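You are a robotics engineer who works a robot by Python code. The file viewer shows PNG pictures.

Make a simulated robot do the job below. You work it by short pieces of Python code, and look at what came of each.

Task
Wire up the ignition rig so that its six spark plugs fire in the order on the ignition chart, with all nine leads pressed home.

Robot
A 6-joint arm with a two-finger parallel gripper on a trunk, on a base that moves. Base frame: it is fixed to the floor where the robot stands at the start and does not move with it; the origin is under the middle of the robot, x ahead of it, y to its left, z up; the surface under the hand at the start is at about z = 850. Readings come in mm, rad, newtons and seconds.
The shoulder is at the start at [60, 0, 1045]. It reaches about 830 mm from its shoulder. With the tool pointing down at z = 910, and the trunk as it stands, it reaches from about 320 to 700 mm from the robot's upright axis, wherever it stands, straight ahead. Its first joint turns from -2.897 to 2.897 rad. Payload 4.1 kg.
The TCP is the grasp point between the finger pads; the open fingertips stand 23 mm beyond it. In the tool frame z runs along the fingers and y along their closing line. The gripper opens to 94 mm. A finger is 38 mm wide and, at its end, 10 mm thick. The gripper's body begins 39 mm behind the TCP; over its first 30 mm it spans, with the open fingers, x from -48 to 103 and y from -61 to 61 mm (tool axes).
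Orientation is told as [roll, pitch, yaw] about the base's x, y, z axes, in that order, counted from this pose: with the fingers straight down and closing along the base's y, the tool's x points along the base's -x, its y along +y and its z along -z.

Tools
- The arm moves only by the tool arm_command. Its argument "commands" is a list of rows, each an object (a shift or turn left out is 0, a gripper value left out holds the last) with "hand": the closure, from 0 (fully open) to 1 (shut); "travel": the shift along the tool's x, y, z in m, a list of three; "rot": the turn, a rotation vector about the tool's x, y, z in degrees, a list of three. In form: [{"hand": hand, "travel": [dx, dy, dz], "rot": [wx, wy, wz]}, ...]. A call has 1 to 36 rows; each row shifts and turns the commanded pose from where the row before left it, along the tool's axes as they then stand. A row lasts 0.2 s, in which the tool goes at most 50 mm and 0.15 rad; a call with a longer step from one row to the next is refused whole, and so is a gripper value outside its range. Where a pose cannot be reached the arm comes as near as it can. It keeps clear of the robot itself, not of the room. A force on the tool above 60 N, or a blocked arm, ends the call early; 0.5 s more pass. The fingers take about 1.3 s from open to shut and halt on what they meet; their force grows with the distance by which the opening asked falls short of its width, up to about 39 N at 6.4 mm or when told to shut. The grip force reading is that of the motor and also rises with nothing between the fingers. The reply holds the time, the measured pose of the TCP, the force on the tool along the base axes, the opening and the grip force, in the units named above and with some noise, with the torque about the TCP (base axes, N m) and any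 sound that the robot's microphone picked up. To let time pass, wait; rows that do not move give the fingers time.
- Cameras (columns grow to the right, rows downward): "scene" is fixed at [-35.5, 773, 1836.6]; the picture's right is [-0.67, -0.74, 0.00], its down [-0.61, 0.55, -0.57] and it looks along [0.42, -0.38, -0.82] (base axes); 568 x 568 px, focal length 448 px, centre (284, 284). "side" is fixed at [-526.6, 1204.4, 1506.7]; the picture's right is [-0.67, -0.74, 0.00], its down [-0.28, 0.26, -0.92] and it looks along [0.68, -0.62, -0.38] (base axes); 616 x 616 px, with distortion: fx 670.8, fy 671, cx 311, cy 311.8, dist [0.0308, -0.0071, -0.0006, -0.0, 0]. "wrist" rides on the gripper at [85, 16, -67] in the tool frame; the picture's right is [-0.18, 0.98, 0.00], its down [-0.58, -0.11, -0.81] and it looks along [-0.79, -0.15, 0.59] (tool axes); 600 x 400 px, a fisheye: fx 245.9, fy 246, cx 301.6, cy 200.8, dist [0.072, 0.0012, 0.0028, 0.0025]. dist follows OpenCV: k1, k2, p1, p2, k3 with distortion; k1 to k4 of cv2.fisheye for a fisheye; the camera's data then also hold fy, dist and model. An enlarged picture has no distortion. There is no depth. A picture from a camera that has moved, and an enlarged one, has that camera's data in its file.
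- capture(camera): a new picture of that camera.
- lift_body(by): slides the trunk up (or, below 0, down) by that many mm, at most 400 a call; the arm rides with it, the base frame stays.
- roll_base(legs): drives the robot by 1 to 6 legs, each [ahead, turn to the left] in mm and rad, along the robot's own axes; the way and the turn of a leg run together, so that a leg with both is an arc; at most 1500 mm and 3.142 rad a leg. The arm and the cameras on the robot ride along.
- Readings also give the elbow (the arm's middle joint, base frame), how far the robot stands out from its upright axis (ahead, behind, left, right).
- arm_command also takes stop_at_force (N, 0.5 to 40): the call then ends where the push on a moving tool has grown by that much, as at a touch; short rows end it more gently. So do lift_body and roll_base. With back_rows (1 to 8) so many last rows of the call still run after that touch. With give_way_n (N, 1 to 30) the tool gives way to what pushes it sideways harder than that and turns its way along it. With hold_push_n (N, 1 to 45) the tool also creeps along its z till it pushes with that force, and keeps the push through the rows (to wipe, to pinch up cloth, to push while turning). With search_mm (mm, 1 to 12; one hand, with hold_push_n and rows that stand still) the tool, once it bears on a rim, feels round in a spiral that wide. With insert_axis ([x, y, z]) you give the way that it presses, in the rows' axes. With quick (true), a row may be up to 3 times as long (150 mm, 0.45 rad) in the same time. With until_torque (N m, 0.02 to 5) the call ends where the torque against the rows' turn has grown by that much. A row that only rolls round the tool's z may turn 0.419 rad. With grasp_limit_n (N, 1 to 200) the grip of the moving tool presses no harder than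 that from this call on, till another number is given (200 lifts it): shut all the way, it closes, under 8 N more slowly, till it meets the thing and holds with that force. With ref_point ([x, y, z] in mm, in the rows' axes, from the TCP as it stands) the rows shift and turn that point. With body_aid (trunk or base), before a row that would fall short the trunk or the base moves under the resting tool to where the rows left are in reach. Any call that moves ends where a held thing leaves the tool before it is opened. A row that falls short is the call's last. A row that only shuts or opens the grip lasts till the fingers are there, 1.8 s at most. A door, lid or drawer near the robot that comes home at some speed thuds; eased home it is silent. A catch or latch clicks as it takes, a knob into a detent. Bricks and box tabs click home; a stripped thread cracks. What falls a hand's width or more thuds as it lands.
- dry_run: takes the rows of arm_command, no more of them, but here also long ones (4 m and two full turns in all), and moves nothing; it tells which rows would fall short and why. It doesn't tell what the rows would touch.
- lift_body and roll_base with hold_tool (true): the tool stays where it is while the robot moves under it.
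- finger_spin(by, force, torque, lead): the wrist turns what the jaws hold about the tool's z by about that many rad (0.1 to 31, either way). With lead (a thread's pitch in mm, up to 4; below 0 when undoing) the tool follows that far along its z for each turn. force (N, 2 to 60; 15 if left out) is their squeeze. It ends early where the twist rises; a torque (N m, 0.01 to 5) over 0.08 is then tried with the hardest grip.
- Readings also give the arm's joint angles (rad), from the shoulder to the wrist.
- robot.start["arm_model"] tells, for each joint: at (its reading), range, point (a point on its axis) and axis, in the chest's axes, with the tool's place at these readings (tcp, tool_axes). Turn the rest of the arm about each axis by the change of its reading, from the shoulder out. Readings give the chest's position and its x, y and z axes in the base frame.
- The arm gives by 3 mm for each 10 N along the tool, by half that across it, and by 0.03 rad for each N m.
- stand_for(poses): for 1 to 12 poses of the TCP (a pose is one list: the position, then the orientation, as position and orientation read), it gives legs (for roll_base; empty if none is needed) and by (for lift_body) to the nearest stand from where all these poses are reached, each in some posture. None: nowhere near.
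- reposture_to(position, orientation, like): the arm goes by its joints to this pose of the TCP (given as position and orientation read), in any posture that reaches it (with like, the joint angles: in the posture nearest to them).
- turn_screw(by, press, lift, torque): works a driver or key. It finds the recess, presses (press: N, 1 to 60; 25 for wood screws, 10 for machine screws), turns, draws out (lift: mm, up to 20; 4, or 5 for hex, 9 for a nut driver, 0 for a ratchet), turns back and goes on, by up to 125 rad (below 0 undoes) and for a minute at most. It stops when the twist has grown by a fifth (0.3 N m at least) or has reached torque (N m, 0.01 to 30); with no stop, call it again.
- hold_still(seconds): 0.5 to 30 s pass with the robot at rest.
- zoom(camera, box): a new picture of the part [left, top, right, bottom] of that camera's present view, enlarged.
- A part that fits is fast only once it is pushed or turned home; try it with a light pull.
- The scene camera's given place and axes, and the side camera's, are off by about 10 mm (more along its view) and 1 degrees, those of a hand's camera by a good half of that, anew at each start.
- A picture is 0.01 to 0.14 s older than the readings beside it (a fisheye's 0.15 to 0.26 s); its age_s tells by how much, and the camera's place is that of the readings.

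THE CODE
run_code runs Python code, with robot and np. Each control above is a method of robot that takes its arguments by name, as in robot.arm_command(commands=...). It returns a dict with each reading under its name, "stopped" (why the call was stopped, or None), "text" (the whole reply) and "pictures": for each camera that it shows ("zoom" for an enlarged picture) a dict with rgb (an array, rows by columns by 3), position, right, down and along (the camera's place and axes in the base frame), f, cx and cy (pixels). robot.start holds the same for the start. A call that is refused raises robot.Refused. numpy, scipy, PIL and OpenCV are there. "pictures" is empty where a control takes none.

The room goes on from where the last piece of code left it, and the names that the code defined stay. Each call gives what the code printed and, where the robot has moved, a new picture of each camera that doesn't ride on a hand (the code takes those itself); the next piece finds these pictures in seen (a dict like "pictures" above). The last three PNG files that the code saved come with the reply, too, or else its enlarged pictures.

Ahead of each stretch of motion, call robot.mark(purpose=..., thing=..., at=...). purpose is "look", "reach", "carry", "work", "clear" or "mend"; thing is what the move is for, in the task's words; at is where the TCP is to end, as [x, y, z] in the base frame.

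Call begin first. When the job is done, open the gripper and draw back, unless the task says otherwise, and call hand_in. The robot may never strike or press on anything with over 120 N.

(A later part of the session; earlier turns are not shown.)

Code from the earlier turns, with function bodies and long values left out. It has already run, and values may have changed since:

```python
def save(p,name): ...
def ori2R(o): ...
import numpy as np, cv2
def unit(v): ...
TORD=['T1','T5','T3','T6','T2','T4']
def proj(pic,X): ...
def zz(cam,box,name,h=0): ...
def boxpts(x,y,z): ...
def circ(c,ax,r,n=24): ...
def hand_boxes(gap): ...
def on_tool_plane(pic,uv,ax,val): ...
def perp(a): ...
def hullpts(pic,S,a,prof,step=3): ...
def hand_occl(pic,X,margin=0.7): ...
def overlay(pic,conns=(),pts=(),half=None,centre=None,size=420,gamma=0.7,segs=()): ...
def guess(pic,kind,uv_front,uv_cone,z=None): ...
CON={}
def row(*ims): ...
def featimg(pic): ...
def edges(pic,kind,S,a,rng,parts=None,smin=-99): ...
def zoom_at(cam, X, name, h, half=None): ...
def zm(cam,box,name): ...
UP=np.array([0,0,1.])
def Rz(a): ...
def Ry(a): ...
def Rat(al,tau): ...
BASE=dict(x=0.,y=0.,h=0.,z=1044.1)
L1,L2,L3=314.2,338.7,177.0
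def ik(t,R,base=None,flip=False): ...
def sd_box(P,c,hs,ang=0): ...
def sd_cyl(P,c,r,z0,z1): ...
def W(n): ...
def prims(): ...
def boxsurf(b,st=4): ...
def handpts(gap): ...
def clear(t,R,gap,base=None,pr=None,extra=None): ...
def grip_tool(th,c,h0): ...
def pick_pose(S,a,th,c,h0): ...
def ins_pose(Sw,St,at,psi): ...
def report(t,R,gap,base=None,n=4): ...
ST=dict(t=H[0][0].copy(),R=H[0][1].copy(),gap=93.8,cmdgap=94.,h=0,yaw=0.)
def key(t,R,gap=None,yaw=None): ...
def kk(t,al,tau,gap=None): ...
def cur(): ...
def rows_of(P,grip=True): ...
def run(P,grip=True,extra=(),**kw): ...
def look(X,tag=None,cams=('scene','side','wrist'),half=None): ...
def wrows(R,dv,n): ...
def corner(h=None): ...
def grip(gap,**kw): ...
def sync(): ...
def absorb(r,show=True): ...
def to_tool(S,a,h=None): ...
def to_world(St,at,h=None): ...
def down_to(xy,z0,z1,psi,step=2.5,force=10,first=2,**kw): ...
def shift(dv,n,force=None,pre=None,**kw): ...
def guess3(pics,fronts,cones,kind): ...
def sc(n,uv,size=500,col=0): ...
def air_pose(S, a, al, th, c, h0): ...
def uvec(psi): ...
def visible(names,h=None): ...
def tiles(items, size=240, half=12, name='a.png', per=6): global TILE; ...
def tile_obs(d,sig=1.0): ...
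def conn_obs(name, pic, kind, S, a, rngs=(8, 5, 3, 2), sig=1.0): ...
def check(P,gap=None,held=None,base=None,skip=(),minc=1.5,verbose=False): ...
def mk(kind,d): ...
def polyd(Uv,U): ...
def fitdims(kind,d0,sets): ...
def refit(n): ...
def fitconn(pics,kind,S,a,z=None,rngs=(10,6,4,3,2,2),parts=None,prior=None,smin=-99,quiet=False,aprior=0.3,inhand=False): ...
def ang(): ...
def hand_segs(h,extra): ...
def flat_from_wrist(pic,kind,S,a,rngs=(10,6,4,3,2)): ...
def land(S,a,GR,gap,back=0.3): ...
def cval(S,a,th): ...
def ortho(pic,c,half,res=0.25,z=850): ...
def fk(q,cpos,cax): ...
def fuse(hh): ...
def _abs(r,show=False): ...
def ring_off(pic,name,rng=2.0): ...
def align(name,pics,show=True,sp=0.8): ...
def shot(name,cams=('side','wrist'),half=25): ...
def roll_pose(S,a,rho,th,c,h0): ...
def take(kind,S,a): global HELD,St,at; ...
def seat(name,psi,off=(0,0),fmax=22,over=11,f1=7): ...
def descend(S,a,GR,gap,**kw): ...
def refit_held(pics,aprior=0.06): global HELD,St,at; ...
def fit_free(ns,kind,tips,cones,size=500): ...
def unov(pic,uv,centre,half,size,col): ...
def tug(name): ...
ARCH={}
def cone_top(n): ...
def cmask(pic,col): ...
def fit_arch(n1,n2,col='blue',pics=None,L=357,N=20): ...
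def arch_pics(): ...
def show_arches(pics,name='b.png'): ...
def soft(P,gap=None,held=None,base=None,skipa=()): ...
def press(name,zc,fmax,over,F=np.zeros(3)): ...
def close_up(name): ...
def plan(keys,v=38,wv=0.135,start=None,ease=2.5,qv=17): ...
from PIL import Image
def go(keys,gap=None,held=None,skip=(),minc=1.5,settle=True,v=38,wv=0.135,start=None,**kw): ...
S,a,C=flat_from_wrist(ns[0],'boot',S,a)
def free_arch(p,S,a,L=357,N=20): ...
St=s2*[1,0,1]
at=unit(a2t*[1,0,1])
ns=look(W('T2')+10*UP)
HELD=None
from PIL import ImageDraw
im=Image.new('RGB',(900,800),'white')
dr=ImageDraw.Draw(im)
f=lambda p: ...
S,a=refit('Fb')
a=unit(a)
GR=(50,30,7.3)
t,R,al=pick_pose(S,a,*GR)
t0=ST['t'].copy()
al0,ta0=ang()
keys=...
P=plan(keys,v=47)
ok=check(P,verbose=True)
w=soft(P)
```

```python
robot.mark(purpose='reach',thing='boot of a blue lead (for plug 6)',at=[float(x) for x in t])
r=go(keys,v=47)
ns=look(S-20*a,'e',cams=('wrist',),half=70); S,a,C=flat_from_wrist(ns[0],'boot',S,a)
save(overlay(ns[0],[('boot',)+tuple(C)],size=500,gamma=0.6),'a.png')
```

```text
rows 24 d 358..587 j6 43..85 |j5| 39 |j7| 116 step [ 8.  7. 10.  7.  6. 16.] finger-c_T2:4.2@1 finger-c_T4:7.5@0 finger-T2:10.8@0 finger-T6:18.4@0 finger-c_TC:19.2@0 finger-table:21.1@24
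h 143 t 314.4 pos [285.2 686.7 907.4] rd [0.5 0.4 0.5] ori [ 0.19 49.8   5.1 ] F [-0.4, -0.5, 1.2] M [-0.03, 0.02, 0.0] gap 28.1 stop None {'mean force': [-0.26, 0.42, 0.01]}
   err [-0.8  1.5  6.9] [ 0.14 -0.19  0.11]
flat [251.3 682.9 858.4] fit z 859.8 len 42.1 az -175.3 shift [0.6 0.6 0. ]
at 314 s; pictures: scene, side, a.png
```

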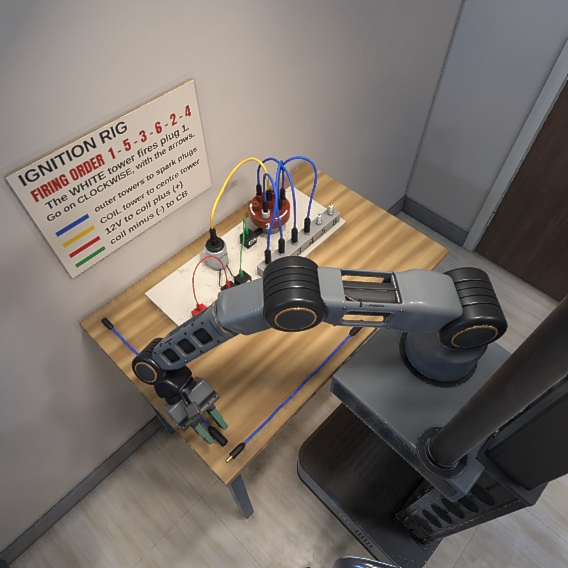

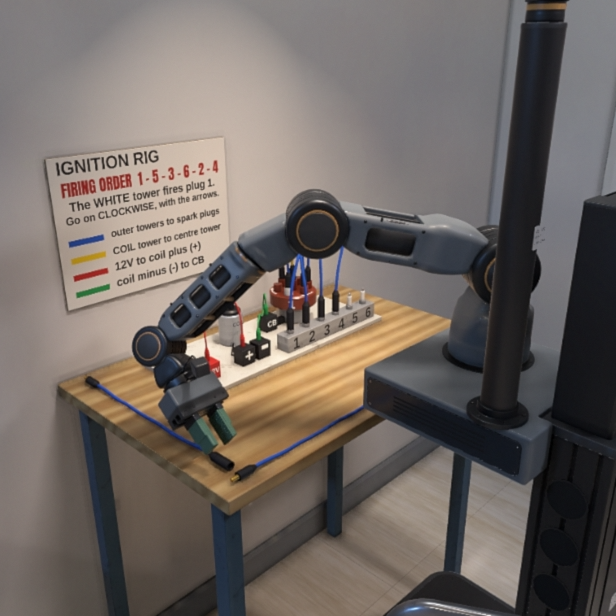

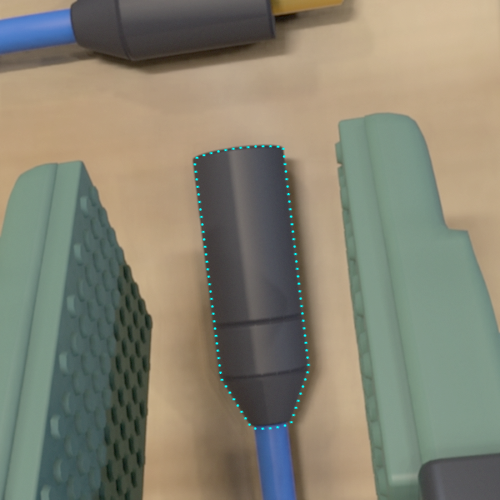

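```python
print(ST['r']['text'][-700:]); t,R,al=pick_pose(S,a,*GR)
P=plan([kk(t,al,GR[0],25)],v=6); print(robot.dry_run(commands=rows_of(P,True))['text'][:600]); report(ST['t'],ST['R'],28)
```

```text
t: 314.4
position: [285.7, 687.1, 907.9]
orientation: [0.005, 0.869, 0.09]
wrist_force: [-0.4, -0.5, 1.2]
mean force: [-0.26, 0.42, 0.01]
moment: [-0.03, 0.02, 0.0]
finger_gap: 28.1
gripper_force: 0.2
joint angles: [-0.857, 1.211, 0.0, 1.134, 0.59, 1.494, 0.545]
elbow: [255.7, 491.2, 1233.4]
joints allow a turn about the tool's z of: [2.443, -3.491]
trunk travel left (down, up): [-586.0, 4.0]
robot x, y, heading: [5.7, 247.6, 0.045]
stands out: [496.0, 255.0, 484.0, 268.0]
chest position: [5.0, 249.9, 1155.5]
chest axes: [[0.9992, 0.0411, 0.0], [-0.0411, 0.9992, -0.0001], [0.0, 0.0001, 1.0]]
every row is in reach
 t [285. 687. 907.] d 585 q [-49.  69.  65.  34.  85.  31.] [(28.0, 'finger', 'table'), (50.8, 'motor', 'table'), (62.6, 'rail', 'table'), (84.9, 'neck', 'table')]
at 314 s; pictures: scene, side
```

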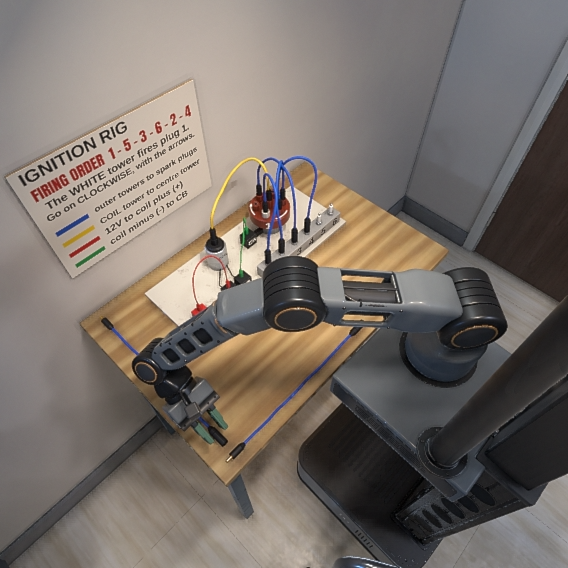

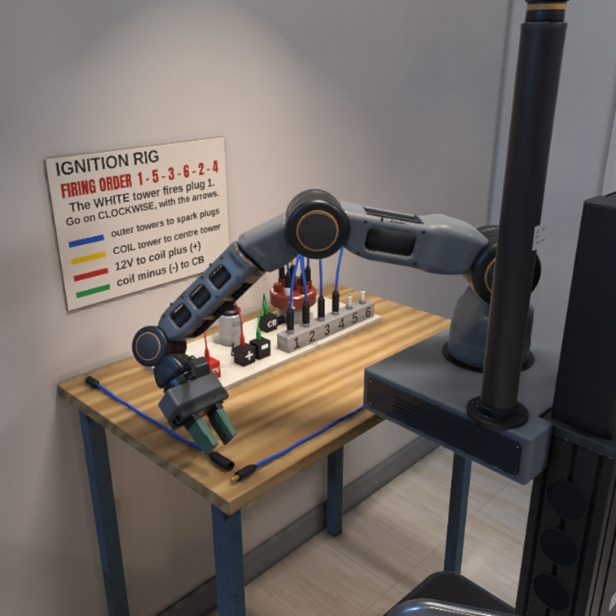

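```python
descend(S,a,GR,25); take('boot',S,a); print(St,at)
PSI=232
th,Rh=ins_pose(W('P6')+9*UP,St,at,PSI); print(th)
t0=ST['t'].copy(); al0,ta0=ang()
keysA=[kk(t0+[0,0,25],al0,ta0-2),kk([275,660,1020],195,30),kk([275,540,1110],215,16),kk([320,330,1110],238,10)]
keysB=[kk([385,170,1070],240,-8),kk([460,65,1020],235,-30),kk(th+[-22,-6,14],PSI,-39),key(th,Rh)]
P=plan(keysA+keysB,v=36); print(check(P,gap=16.2,held=HELD,skip=[('held','table'),('finger','table')],verbose=True)); soft(P,16.2,HELD)
```

```text
rows 7 d 585..592 j6 85..85 |j5| 34 |j7| 31 step [0. 1. 1. 0. 0. 0.] finger-table:1.1@7 motor-table:23.6@7 rail-table:35.6@7 neck-table:57.6@7 wrist-table:94.2@7 fore-table:108.2@7
h 144 t 316.4 pos [286.9 684.1 879.9] rd [1.  0.5 0.1] ori [ 0.83 50.21  5.04] F [-0.2, 0.0, -0.3] M [0.01, -0.01, -0.03] gap 25.4 stop None {'mean force': [-0.06, 0.27, -0.63]}
   err [ 0.3 -1.7 -0.5] [ 0.51  0.25 -0.26]
corner [281.4 683.9 850.6] c,h0,y (np.float64(30.1), np.float64(7.8), np.float64(1.3))
h 145 t 317.2 pos [286.5 685.1 879.7] rd [ 1.4 -0.3  0. ] ori [ 0.36 50.6   4.7 ] F [0.4, -0.4, 0.4] M [0.01, 0.04, -0.04] gap 16.2 stop None {'mean force': [-0.22, -0.04, 0.35]}
[ 6.235  0.    41.169] [0.64  0.    0.768]
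[529.409  52.963 983.102]
[[ 286.  685.  880.  -49.   73.   63.   34.   85.   30.]
 [ 286.  685.  889.  -49.   72.   64.   34.   85.   31.]
 [ 286.  685.  912.  -49.   67.   67.   33.   84.   31.]
 [ 283.  681.  947.  -50.   60.   74.   30.   81.   32.]
 [ 279.  674.  981.  -52.   52.   80.   25.   78.   32.]
 [ 275.  662. 1015.  -53.   44.   86.   20.   75.   31.]
 [ 275.  644. 1045.  -53.   37.   91.   16.   74.   30.]
 [ 275.  620. 1071.  -53.   30.   97.   12.   73.   26.]
 [ 275.  591. 1092.  -52.   23.  103.    9.   72.   23.]
 [ 275.  559. 1107.  -50.   17.  109.    6.   71.   18.]
 [ 276.  524. 1110.  -48.   12.  115.    4.   68.   11.]
 [ 280.  489. 1110.  -45.    7.  121.    1.   66.    4.]
 [ 286.  454. 1110.  -41.    3.  125.   -1.   65.   -4.]
 [ 295.  419. 1110.  -35.    0.  129.   -3.   63.  -12.]
 [ 304.  385. 1110.  -30.   -2.  132.   -5.   62.  -20.]
 [ 314.  351. 1110.  -23.   -4.  134.   -7.   60.  -28.]
 [ 324.  317. 1110.  -16.   -6.  135.   -7.   58.  -36.]
 [ 335.  283. 1105.   -7.   -6.  136.   -6.   55.  -45.]
 [ 347.  251. 1097.    1.   -5.  136.   -4.   50.  -56.]
 [ 361.  220. 1087.    9.   -2.  135.    1.   46.  -67.]
 [ 375.  189. 1077.   17.    2.  133.    7.   44.  -79.]
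 [ 391.  159. 1066.   23.    7.  129.   14.   43.  -91.]
 [ 407.  129. 1055.   29.   13.  125.   22.   43. -102.]
 [ 425.  101. 1042.   34.   19.  120.   30.   45. -112.]
 [ 446.   76. 1028.   38.   26.  114.   37.   48. -119.]
 [ 472.   58. 1014.   40.   33.  107.   45.   51. -124.]
 [ 503.   47.  999.   41.   40.  100.   51.   53. -127.]
 [ 522.   50.  988.   39.   43.   97.   53.   53. -127.]
 [ 529.   53.  983.   39.   44.   95.   53.   53. -126.]]
rows 28 d 311..592 j6 43..85 |j5| 53 |j7| 127 step [ 8.  8.  7.  8.  4. 12.] held-table:-0.4@0 finger-table:0.3@0 held-P6:9.6@28 motor-table:22.1@0 finger-P6:22.8@28 rail-table:34.2@0
True
   soft: P4T4-finger:79@28 P4T4-rail:84@22 P4T4-motor:85@28 P4T4-held:87@28 P4T4-neck:113@28 P3T3-finger:121@22 P3T3-rail:124@21
at 317 s; pictures: scene, side
```

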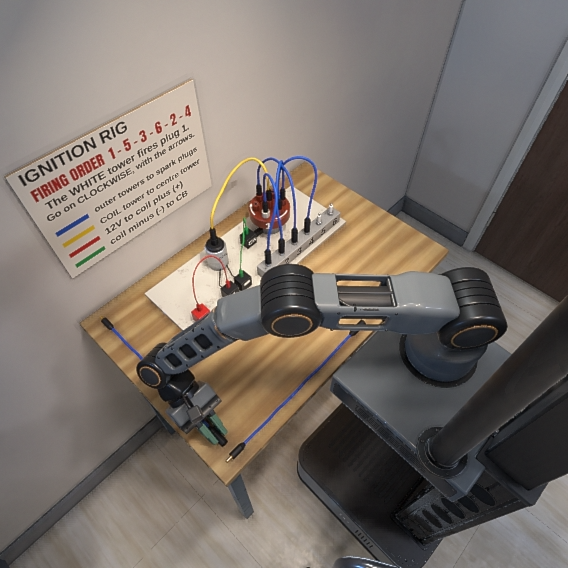

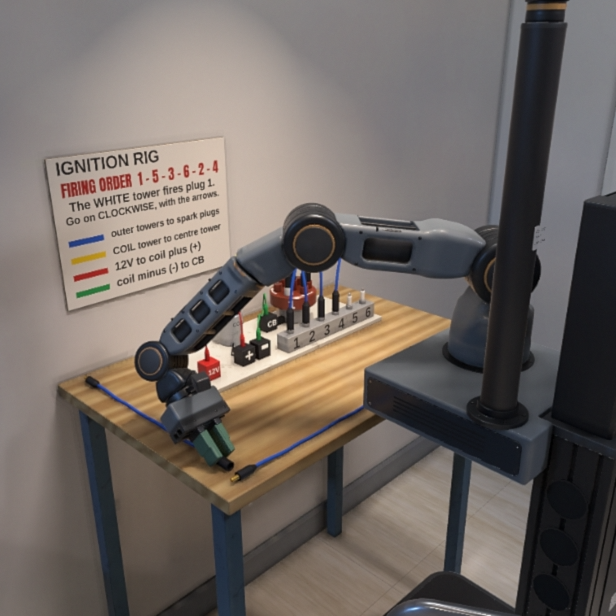

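```python
robot.mark(purpose='carry',thing='boot of the lead to spark plug 6',at=[float(x) for x in th])
keysA=[kk(t0+[0,0,25],al0,ta0-2),kk([272,660,1020],196,28),kk([268,540,1105],218,12),kk([300,380,1105],243,8)]
r=go(keysA,gap=16.2,held=HELD,skip=[('held','table'),('finger','table')],v=34)
ns=look(to_world(St,at)[0]-15*to_world(St,at)[1],'f',half=45); 
Sg,ag=fitconn(ns,'boot',*to_world(St,at),rngs=(5,4,3,2),inhand=True,aprior=0.06)
save(row(*[overlay(n,[('boot',Sg,ag)],size=400) for n in ns]),'a.png')
```

```text
rows 16 d 314..592 j6 57..85 |j5| 34 |j7| 32 step [5. 8. 6. 5. 3. 9.] held-table:-0.4@0 finger-table:0.3@0 motor-table:22.1@0 rail-table:34.2@0 neck-table:55.9@0 wrist-table:92.0@0
h 146 t 320.9 pos [ 298.6  379.6 1105.9] rd [1.5 0.8 0.4] ori [-0.35  7.93 63.15] F [0.1, -0.1, -0.3] M [-0.03, 0.06, 0.0] gap 16.1 stop None {'mean force': [0.18, 0.08, -0.35]}
   err [-1.4 -0.4  0.9] [-0.09 -0.34  0.2 ]
boot S [ 293.2  368.6 1066.2] a [-0.336 -0.657 -0.675] az 242.9 n [20, 85, 142] med 0.13 ('tool', array([ 6.61 ,  0.167, 41.011]), array([0.638, 0.007, 0.77 ]))
at 321 s; pictures: scene, side, a.png
```

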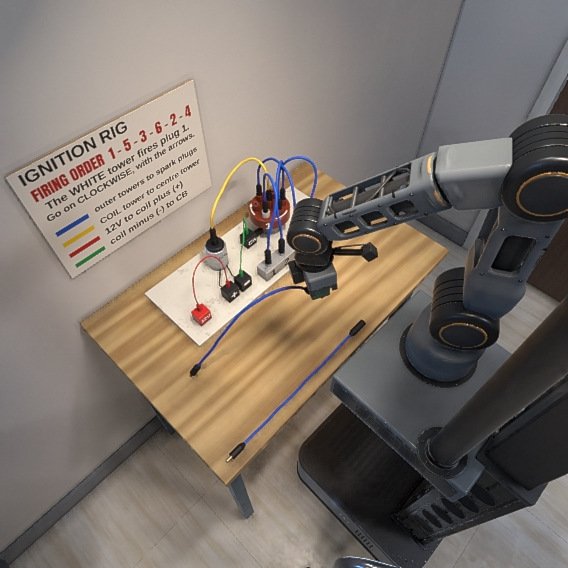

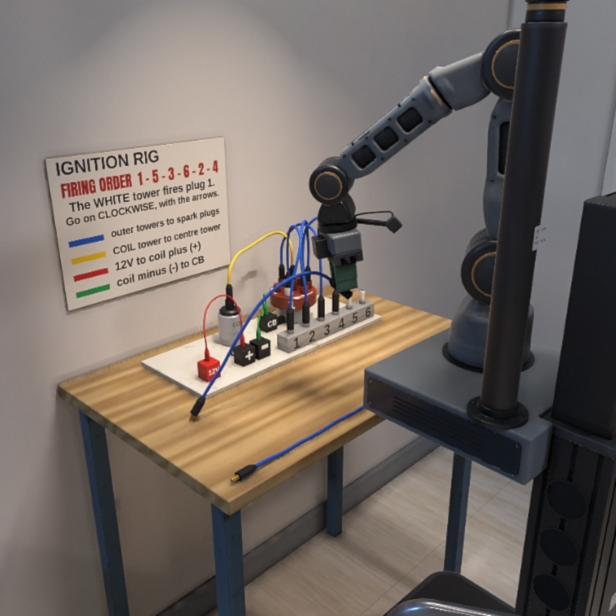

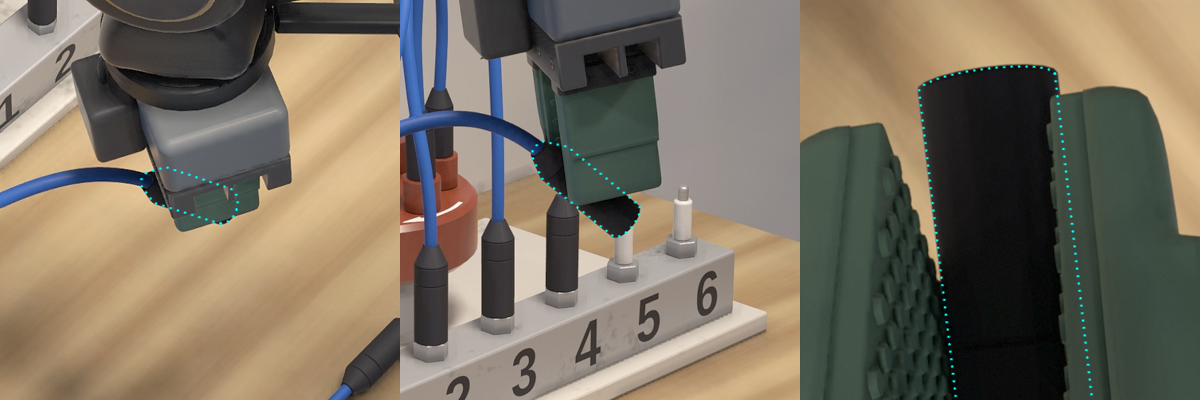

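```python
s2,a2t=to_tool(Sg,ag); St=s2*[1,0,1]; at=unit(a2t*[1,0,1]); HELD=('boot',St,at)
PSI=238; th,Rh=ins_pose(W('P6')+9*UP,St,at,PSI)
keysB=[kk([325,210,1080],254,3),kk([372,65,1038],256,-15),kk([455,28,1010],247,-33),kk(th+[-20,-8,12],PSI+1,-39),key(th,Rh)]
P=plan(keysB,v=32); print(check(P,gap=16.2,held=HELD)); soft(P,16.2,HELD)
r=go(keysB,gap=16.2,held=HELD,v=32)
ns=look(W('P6')+10*UP); d=align('P6',ns)
```

```text
rows 19 d 279..504 j6 43..60 |j5| 49 |j7| 133 step [ 7.  7.  7.  6.  4. 10.] held-P6:9.6@19 finger-P6:22.7@19 held-P5:37.5@19 held-row:47.4@19 finger-P5:48.5@19 finger-row:53.3@19
True
   soft: P4T4-finger:80@19 P4T4-motor:86@19 P4T4-held:87@19 P4T4-rail:95@19 P4T4-neck:116@19 P2T2-finger:123@19 P2T2-held:125@19
rows 19 d 279..504 j6 43..60 |j5| 49 |j7| 133 step [ 7.  7.  7.  6.  4. 10.] held-P6:9.6@19 finger-P6:22.7@19 held-P5:37.5@19 held-row:47.4@19 finger-P5:48.5@19 finger-row:53.3@19
h 147 t 325.2 pos [532.4  52.8 980.6] rd [1.6 0.  0. ] ori [  0.06 -39.81  57.88] F [-0.1, -0.2, -0.6] M [-0.05, 0.01, -0.01] gap 16.1 stop None {'mean force': [0.56, 0.02, -0.13]}
   err [ 0.9  0.7 -2.7] [ 0.16 -0.05 -0.08]
sc147 hole mm [-0.32 -0.03] tip mm [ 0.06 -0.44]
si147 hole mm [-0.23 -0.55] tip mm [-0.47 -0.17]
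wr147 hole mm [-0.12  0.55] tip mm [ 0.05 -0.  ]
hole_eff - W [0.14 0.08 0.32]  move [-0.79 -0.7  -6.02]
at 325 s; pictures: scene, side, a.png
```

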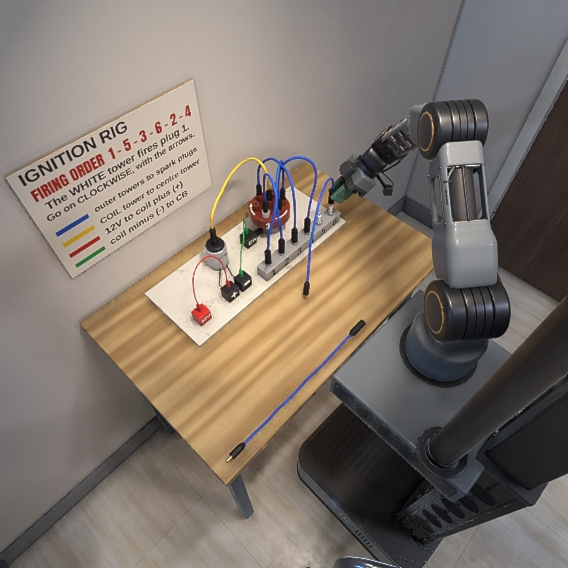

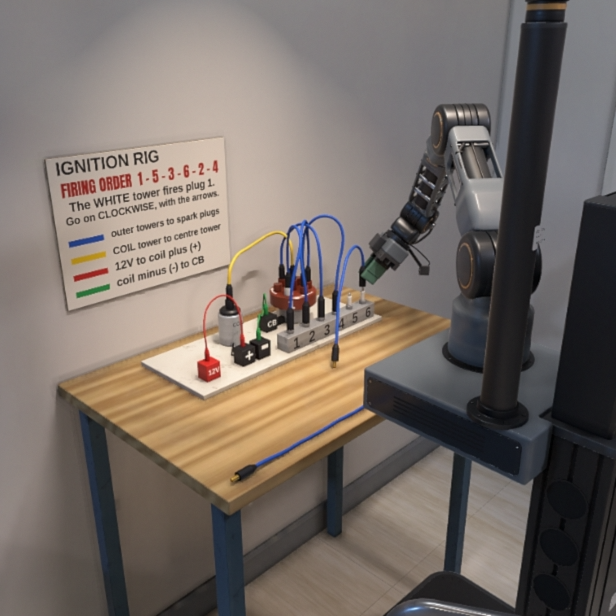

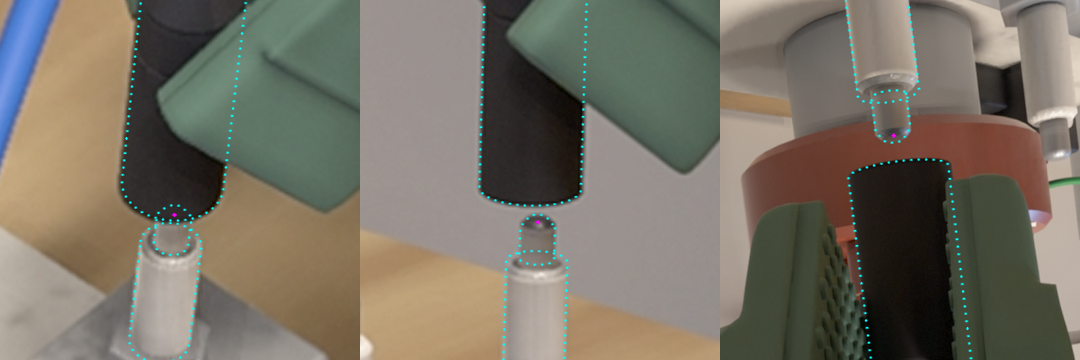

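```python
ok=seat('P6',PSI,off=d,fmax=23.5,over=10,f1=13); print(ok); close_up('P6')
```

```text
h 148 t 327.7 pos [531.5  51.7 956. ] rd [0.9 0.5 0.6] ori [  0.04 -39.82  57.97] F [0.2, 1.3, 2.6] M [0.03, -0.06, 0.0] gap 16.1 stop None {}
   err [-0.1 -0.4  1.9] [ 0.16 -0.07 -0.01]
   S [542.7  69.7 920.3]
h 149 t 329.9 pos [531.6  50.8 944.2] rd [ 0.8 -0.4  0.2] ori [ -0.34 -40.4   58.35] F [0.8, 4.8, 22.2] M [0.35, -0.17, 0.04] gap 16.1 stop None {'heard': 'snap'}
   S [543.1  69.  908.7] seat z target 909.3
True
at 330 s; pictures: scene, side, a.png
```

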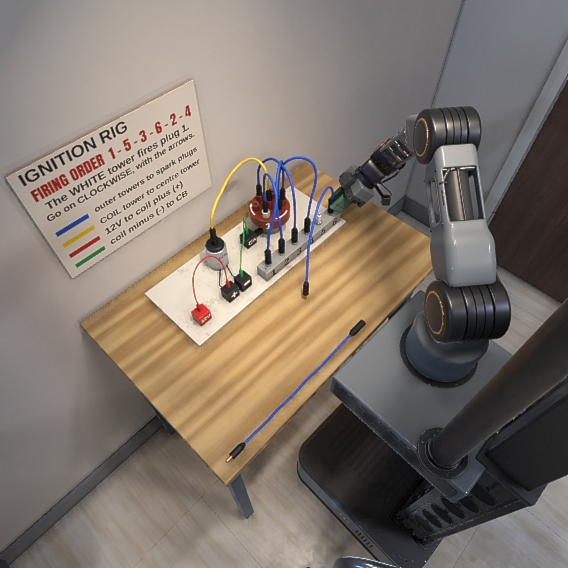

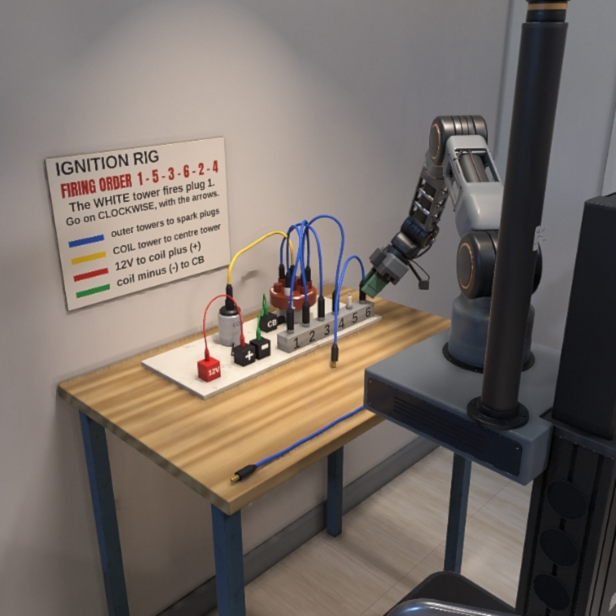

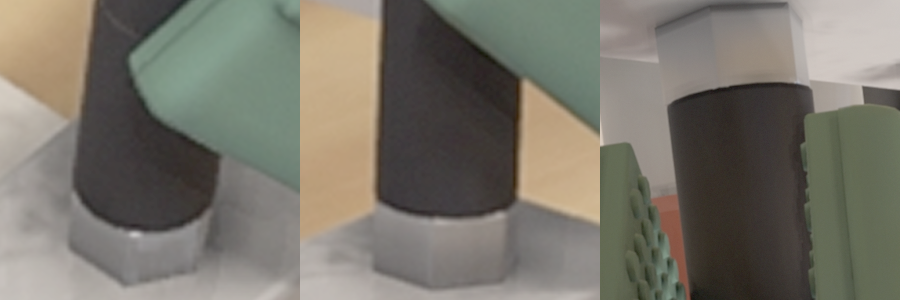

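```python
tug('P6'); HELD=None
robot.mark(purpose='clear',thing='boot on spark plug 6',at=[float(x) for x in ST['t']+45*uvec(238)+20*UP])
grip(27)
X=np.array([400,290,875.]); ns=look(X,'e',cams=('scene','side'),half=45)
save(row(*[overlay(n,[],size=500) for n in ns]),'a.png')
```

```text
h 150 t 331.2 pos [531.7  50.5 944.9] rd [1.1 0.4 0. ] ori [  0.06 -39.3   57.92] F [-0.6, 0.2, -6.9] M [-0.11, 0.0, 0.02] gap 16.1 stop None {'mean force': [-0.39, -0.23, -5.24]}
   rose 0.3
h 151 t 332.4 pos [531.7  50.9 945.4] rd [0.8 1.  1.1] ori [ -0.07 -39.26  58.03] F [0.2, 0.0, -0.4] M [0.0, 0.01, 0.01] gap 27.2 stop None {'mean force': [-0.42, -0.01, -0.37]}
at 332 s; pictures: scene, side, a.png
```

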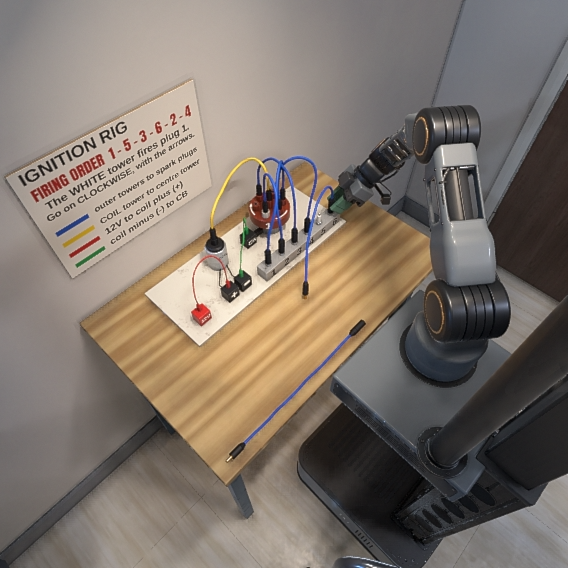

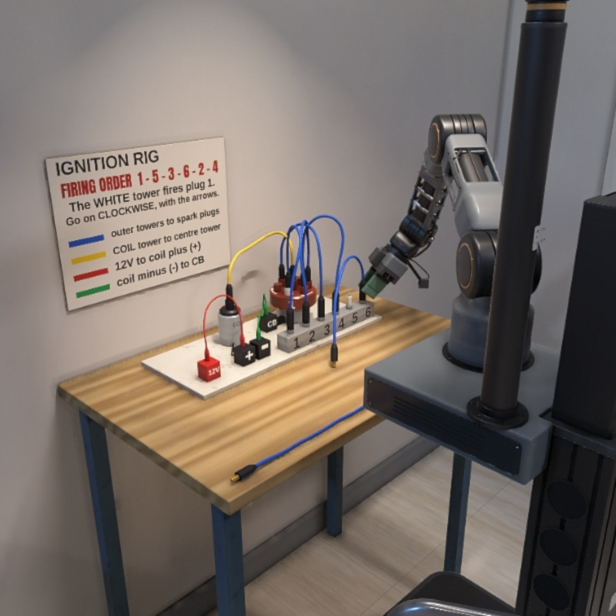

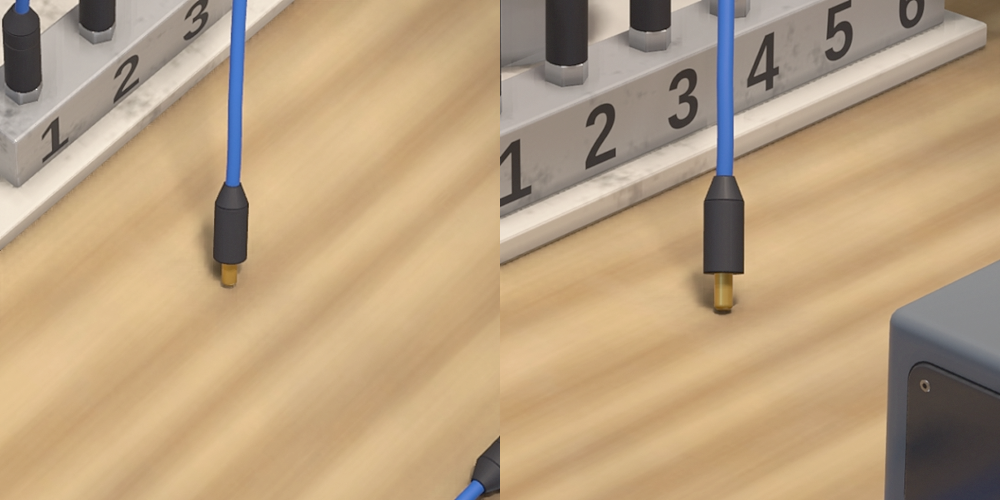

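```python
S,a=fit_free(ns,'ht',[(229,287),(723,311)],[(233,185),(725,176)]); ns0=ns
save(row(*[overlay(n,[('ht',S,a)],size=400) for n in ns]),'a.png')
print('phi',np.degrees(np.arctan2(*(S-W('P6'))[1::-1]))%360)
ARCH[('P6','free')]=free_arch('P6',S,a); print(ARCH[('P6','free')][::2].round(0))
GR=(55,24.5,10)
for AL in (115,130,145,160):
    t,R,U=air_pose(S,a,AL,*GR); print(AL,np.degrees(key(t,R)[3:6]).round(0),end=''); report(t,R,30,n=3); report(t+34*U+12*UP,R,36,n=2); soft([key(t,R,30)])
```

```text
len 52.5
ht S [409.4 293.9 862.2] a [-0.307  0.285 -0.908] az 137.1 n [81, 119] med 0.5 
phi 120.75907846506716
[[ 543.   70.  961.]
 [ 537.   80.  994.]
 [ 526.  103. 1020.]
 [ 511.  132. 1033.]
 [ 495.  164. 1033.]
 [ 479.  193. 1022.]
 [ 464.  220. 1003.]
 [ 451.  242.  979.]
 [ 439.  260.  950.]
 [ 429.  274.  919.]
 [ 418.  286.  887.]]
115 [-10. -12. -63.] t [413. 301. 899.] d 382 q [-13.  39. 121. -28.  30. 105.] [(18.4, 'finger', 'table'), (45.0, 'rail', 'c_P1'), (50.1, 'rail', 'P1')]
 t [402. 330. 924.] d 375 q [-17.  35. 123. -24.  33. 105.] [(42.9, 'finger', 'table'), (60.5, 'rail', 'c_P1')]
   soft: P6free-motor:9@0 P6free-finger:11@0 P6free-rail:23@0 P6free-neck:45@0 P1T1-rail:46@0 P1T1-wrist:49@0 P1T1-neck:53@0
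130 [ -3. -10. -49.] t [409. 298. 899.] d 350 q [-11.  36. 128. -38.  18. 100.] [(22.0, 'finger', 'table'), (53.9, 'finger', 'board'), (57.6, 'rail', 'c_P1')]
 t [389. 322. 926.] d 332 q [-16.  30. 132. -33.  20.  99.] [(47.9, 'finger', 'table'), (78.9, 'finger', 'board')]
   soft: P6free-motor:8@0 P6free-finger:11@0 P6free-rail:22@0 P6free-neck:44@0 P1T1-rail:63@0 P1T1-wrist:72@0 P1T1-neck:74@0
145 [  4. -10. -36.] t [405. 294. 899.] d 322 q [ -7.  34. 134. -65.   5. 109.] [(21.8, 'finger', 'table'), (57.2, 'finger', 'board'), (69.3, 'finger', 'row')]
 t [379. 311. 925.] d 295 q [-11.  27. 139. -53.   7. 101.] [(47.7, 'finger', 'table'), (89.2, 'finger', 'board')]
   soft: P6free-motor:7@0 P6free-finger:11@0 P6free-rail:22@0 P6free-neck:43@0 P1T1-rail:77@0 P2T2-motor:84@0 P1T1-motor:88@0
160 [ 10. -12. -22.] t [403. 289. 899.] d 305 q [  -2.   34.  137.  148.    7. -122.] [(18.2, 'finger', 'table'), (62.3, 'finger', 'board'), (72.3, 'rail', 'table')]
 t [372. 298. 924.] d 270 q [  -4.   26.  144.  150.    7. -122.] [(42.6, 'finger', 'table'), (97.2, 'rail', 'table')]
   soft: P6free-motor:5@0 P6free-finger:11@0 P6free-rail:21@0 P6free-neck:41@0 P6free-wrist:85@0 P2T2-motor:88@0 P1T1-rail:91@0
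at 332 s; pictures: a.png
```

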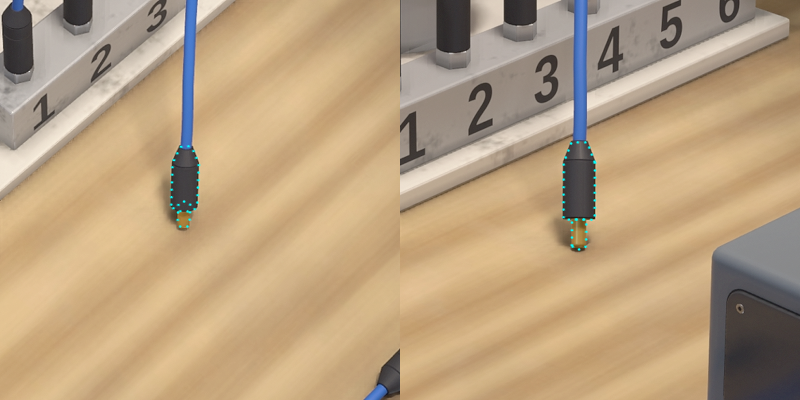

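```python
AL=127; t,R,U=air_pose(S,a,AL,*GR); kp=key(t+34*U+12*UP,R,36)
t0=ST['t'].copy(); al0,ta0=ang()
keys=[kk(t0+30*uvec(238)+10*UP,al0,ta0,27),kk([450,35,985],226,-20,30),kk([375,145,985],195,4,34),kk([350,270,962],152,6,36),kk([372,330,936],130,-6,36),kp]
P=plan(keys,v=40); ok=check(P,verbose=True); w=soft(P)
assert ok and min(v[0] for v in w.values() if v[1]>1)>5
robot.mark(purpose='reach',thing='free end of the lead from plug 6',at=[float(x) for x in t])
r=go(keys,v=40)
ns=look(S-10*a,'e',half=40); 
S1,a1=fitconn([ns[2]]+ns0,'ht',S,a,rngs=(8,6,4,3,2))
save(row(*[overlay(n,[('ht',S1,a1)],size=400) for n in ns]),'a.png')
```

```text
[[ 532.   51.  945.   38.   51.   91.   51.   55. -131.]
 [ 528.   42.  948.   39.   51.   90.   50.   55. -131.]
 [ 513.   25.  957.   42.   50.   91.   48.   57. -131.]
 [ 486.   28.  972.   42.   42.  100.   45.   51. -127.]
 [ 467.   31.  981.   41.   37.  105.   39.   44. -119.]
 [ 450.   35.  985.   40.   33.  110.   33.   39. -109.]
 [ 432.   46.  985.   37.   29.  116.   25.   34.  -96.]
 [ 416.   64.  985.   34.   26.  120.   15.   31.  -80.]
 [ 402.   85.  985.   30.   24.  124.    6.   31.  -63.]
 [ 388.  111.  985.   26.   22.  127.   -1.   32.  -46.]
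 [ 377.  138.  985.   21.   20.  130.   -4.   33.  -32.]
 [ 370.  163.  984.   18.   19.  132.   -3.   33.  -21.]
 [ 363.  186.  982.   14.   18.  134.   -2.   32.  -11.]
 [ 358.  209.  977.   11.   18.  136.   -0.   31.   -2.]
 [ 354.  230.  972.    7.   19.  137.    2.   30.    8.]
 [ 351.  252.  967.    3.   19.  138.    4.   29.   17.]
 [ 350.  274.  961.   -0.   20.  138.    7.   27.   26.]
 [ 353.  296.  955.   -5.   21.  138.    7.   24.   38.]
 [ 359.  315.  948.  -10.   23.  138.    1.   20.   55.]
 [ 365.  326.  942.  -13.   24.  137.   -9.   18.   72.]
 [ 374.  330.  935.  -15.   26.  135.  -21.   17.   89.]
 [ 386.  326.  928.  -16.   30.  132.  -29.   21.   98.]
 [ 392.  324.  925.  -16.   31.  130.  -31.   23.  100.]]
rows 22 d 301..510 j6 17..57 |j5| 51 |j7| 131 step [ 5.  7.  9. 12.  6. 17.] finger-c_P6:3.3@1 finger-P6:7.4@1 finger-row:15.5@0 finger-P5:28.6@0 rail-c_P6:36.2@0 motor-c_P6:43.6@0
   soft: P6free-finger:12@0 P6free-motor:22@0 P6free-rail:32@0 P6free-neck:67@0 P1T1-rail:79@22 P4T4-finger:82@0 P1T1-motor:85@22
rows 22 d 301..510 j6 17..57 |j5| 51 |j7| 131 step [ 5.  7.  9. 12.  6. 17.] finger-c_P6:3.3@1 finger-P6:7.4@1 finger-row:15.5@0 finger-P5:28.6@0 rail-c_P6:36.2@0 motor-c_P6:43.6@0
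h 152 t 337.3 pos [392.4 324.5 928.2] rd [ 0.8  0.8 -0. ] ori [ -4.44 -10.56 -52.14] F [-0.7, 0.2, -0.7] M [-0.01, 0.01, -0.02] gap 36.5 stop None {'mean force': [0.22, 0.23, -0.3]}
   err [0.5 0.4 2.9] [ 0.21 -0.16  0.04]
ht S [409.4 294.1 864.6] a [-0.337  0.298 -0.893] az 138.5 n [393, 73, 100] med 0.2
at 337 s; pictures: scene, side, a.png
```

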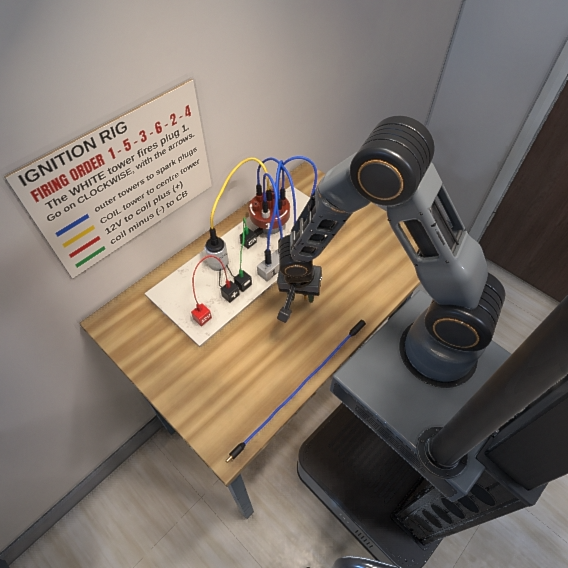

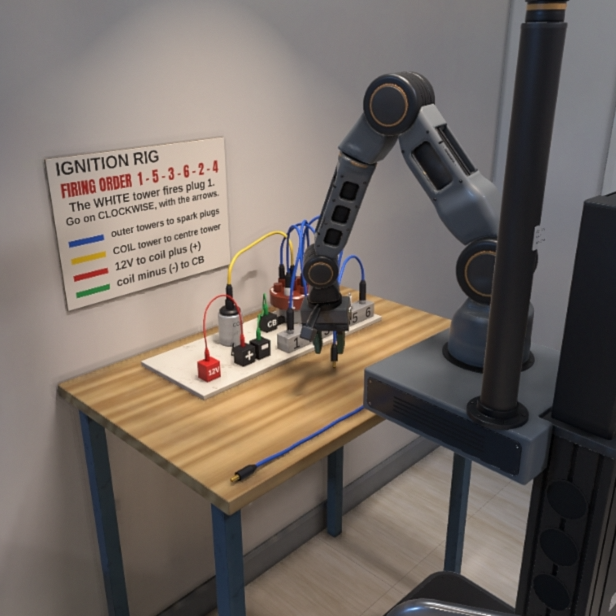

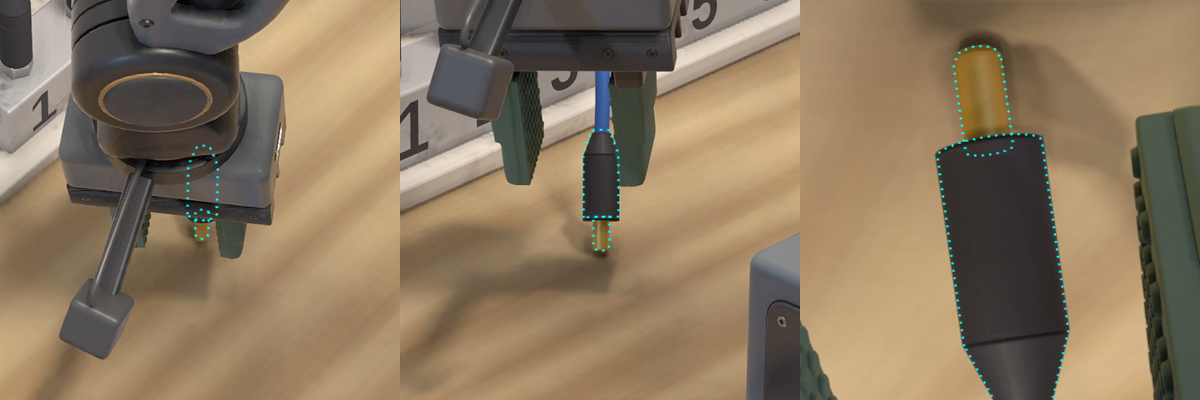

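```python
S=(S+S1)/2; a=unit(a+a1); t,R,U=air_pose(S,a,AL,*GR)
r=go([key(t,R,30)],v=14,stop_at_force=6)
take('ht',S,a); print(St,at,ang(),ST['t']); del ARCH[('P6','free')]
PSI=260; th,Rh=ins_pose(W('T6')+20.5*UP,St,at,PSI); report(th,Rh,14.6); report(ins_pose(W('T6'),St,at,PSI)[0],Rh,22)
t0=ST['t'].copy(); al0,ta0=ang()
keysA=[kk(t0+[-4,-10,35],130,ta0+3),kk([388,170,1040],165,-5),kk([430,45,1095],208,-17),kk([530,-10,1100],243,-30),kk([625,35,1085],255,-35)]
keysB=[kk([662,105,1050],258,-35),kk([670,142,1022],260,-35),key(th,Rh)]
P=plan(keysA+keysB,v=36); print(check(P,gap=14.6,held=HELD,skip=[('held','table')],verbose=True)); soft(P,14.6,HELD)
print([int(np.linalg.norm(p[:3]+ori2R(p[3:6])@(St-40*at)-cone_top('P6'))) for p in P])
```

```text
rows 6 d 340..358 j6 21..23 |j5| 32 |j7| 99 step [1. 2. 1. 1. 1. 1.] finger-table:22.5@6 finger-board:53.5@6 rail-c_P1:54.0@6 rail-P1:57.2@6 rail-row:59.0@6 finger-row:64.3@6
h 153 t 339.8 pos [409.7 300.2 901. ] rd [ 2.   1.3 -0.2] ori [ -5.11  -9.79 -51.97] F [-0.2, 0.2, 0.4] M [0.0, -0.02, -0.01] gap 30.2 stop None {'mean force': [-0.13, 0.06, 0.08]}
   err [-0.5  1.7  0.4] [ 0.03 -0.15  0.17]
h 154 t 340.6 pos [409.6 300.2 900.8] rd [ 2.   1.4 -0. ] ori [ -5.13  -9.81 -51.94] F [-0.5, -0.4, 0.7] M [-0.01, 0.0, 0.03] gap 14.5 stop None {'mean force': [0.22, -0.13, 0.2]}
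[ 1.768  0.    38.07 ] [0.575 0.    0.818] (np.float64(128.0244775418742), np.float64(-9.80912689995103)) [409.562 300.22  900.844]
 t [ 670.  151. 1010.] d 620 q [  21.   65.   49.   36.   76. -111.] [(12.1, 'finger', 'c_T2'), (13.6, 'finger', 'c_TC'), (22.0, 'finger', 'c_T3'), (26.5, 'finger', 'T2')]
 t [670. 151. 990.] d 621 q [  21.   67.   49.   36.   74. -112.] [(5.6, 'finger', 'c_T2'), (9.6, 'finger', 'T2'), (11.3, 'finger', 'T6'), (12.2, 'finger', 'c_TC')]
[[ 410.  300.  901.  -11.   36.  126.  -32.   21.   97.]
 [ 409.  298.  910.  -10.   34.  128.  -30.   20.   93.]
 [ 407.  293.  928.   -8.   30.  131.  -22.   18.   82.]
 [ 402.  276.  959.   -4.   23.  133.  -14.   21.   66.]
 [ 397.  251.  984.    0.   18.  134.   -9.   24.   50.]
 [ 393.  225. 1005.    6.   14.  135.   -6.   27.   33.]
 [ 390.  199. 1023.   11.   11.  135.   -3.   30.   18.]
 [ 388.  174. 1038.   16.    9.  134.   -0.   33.    3.]
 [ 389.  149. 1052.   20.    8.  132.    2.   35.  -11.]
 [ 394.  125. 1064.   25.    7.  130.    4.   37.  -25.]
 [ 401.  102. 1076.   29.    8.  127.    8.   38.  -39.]
 [ 410.   80. 1085.   33.    9.  123.   13.   40.  -53.]
 [ 420.   61. 1092.   36.   11.  119.   18.   42.  -67.]
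 [ 431.   44. 1095.   38.   14.  115.   22.   45.  -79.]
 [ 444.   30. 1097.   40.   18.  110.   25.   49.  -90.]
 [ 461.   15. 1098.   41.   22.  103.   28.   54.  -98.]
 [ 481.    3. 1099.   42.   28.   96.   29.   60. -106.]
 [ 506.   -7. 1100.   42.   34.   86.   30.   67. -111.]
 [ 538.   -9. 1100.   41.   42.   74.   31.   74. -114.]
 [ 572.    2. 1096.   38.   48.   64.   32.   79. -114.]
 [ 604.   19. 1091.   35.   54.   54.   33.   84. -113.]
 [ 631.   41. 1083.   32.   60.   46.   34.   86. -111.]
 [ 648.   70. 1069.   29.   62.   44.   34.   85. -110.]
 [ 660.  100. 1053.   26.   63.   45.   35.   82. -109.]
 [ 668.  129. 1034.   23.   64.   46.   35.   80. -110.]
 [ 670.  146. 1018.   22.   64.   48.   36.   77. -111.]
 [ 670.  151. 1010.   21.   65.   49.   36.   76. -111.]]
rows 26 d 316..629 j6 18..86 |j5| 36 |j7| 114 step [ 5.  7. 12.  8.  7. 17.] held-table:-0.6@0 held-T6:6.0@26 finger-c_T2:12.1@26 finger-c_TC:13.6@26 finger-c_T3:22.0@26 held-c_TC:23.0@26
True
   soft: P2T2-finger:14@26 P2T2-rail:16@26 COILTC-finger:19@26 COILTC-held:24@26 P3T3-finger:25@26 P3T3-held:27@26 P2T2-held:28@26
[252, 249, 242, 228, 212, 198, 188, 181, 175, 171, 168, 166, 166, 164, 162, 159, 158, 157, 157, 155, 156, 159, 161, 165, 171, 174, 175]
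at 341 s; pictures: scene, side
```

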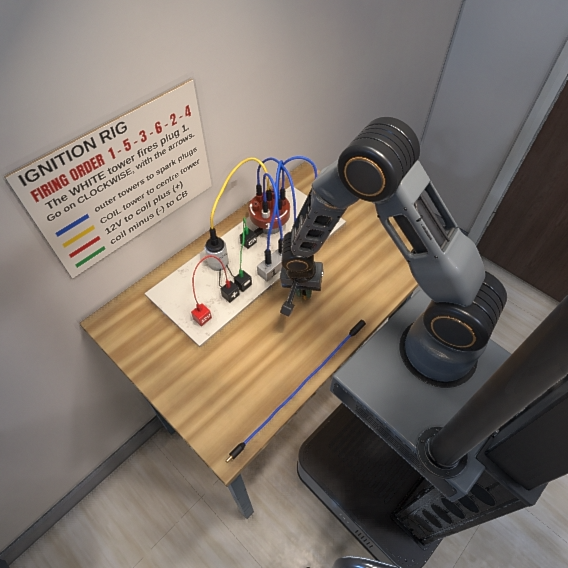

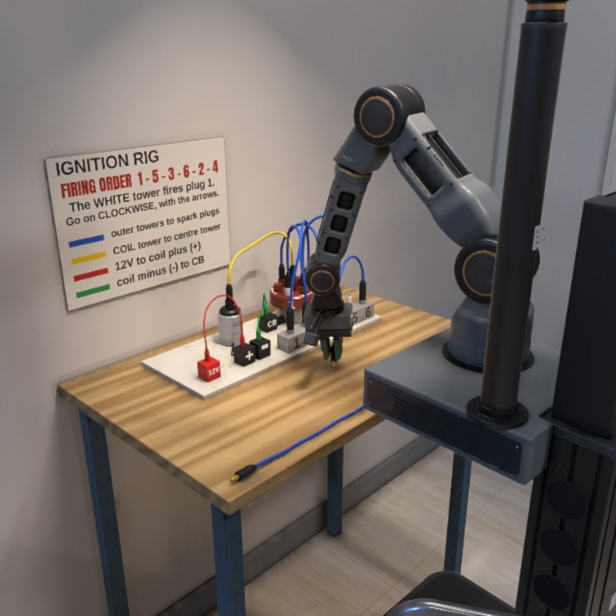

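```python
robot.mark(purpose='carry',thing='free end of the lead from plug 6 to its tower',at=[float(x) for x in th])
r=go(keysA,gap=14.6,held=HELD,skip=[('held','table')],v=36)
h=ST['h']; zz('scene',[215,80,415,280],'sa%d'%h,h); zz('side',[235,140,455,360],'da%d'%h,h)
save(row(*[overlay(n,[],size=600) for n in ['sa%d'%h,'da%d'%h]]),'b.png')
ns=look(to_world(St,at)[0],'f',half=40); Sg,ag=fitconn(ns,'ht',*to_world(St,at),rngs=(5,4,3,2),inhand=True,aprior=0.06)
save(row(*[overlay(n,[('ht',Sg,ag)],size=400) for n in ns]),'a.png')
```

```text
rows 22 d 316..624 j6 18..86 |j5| 34 |j7| 115 step [ 5.  7. 12.  8.  7. 16.] held-table:-0.6@0 finger-table:23.5@0 rail-c_P1:54.7@0 rail-P1:57.9@0 rail-row:59.7@0 finger-board:60.4@0
h 155 t 346.3 pos [ 625.3   34.2 1084.6] rd [1.  0.8 0.2] ori [ -0.03 -34.79  74.53] F [-1.3, -0.4, 0.2] M [0.02, 0.03, 0.06] gap 14.5 stop None {'mean force': [-0.19, -0.4, 0.32]}
   err [ 0.3 -0.8 -0.4] [-0.21  0.03 -0.48]
ht S [ 630.6   53.3 1051.6] a [-0.045 -0.064 -0.997] az 234.5 n [66, 67, 216] med 0.28 ('tool', array([ 2.573,  0.017, 38.446]), array([0.629, 0.027, 0.777]))
at 346 s; pictures: scene, side, b.png, a.png
```

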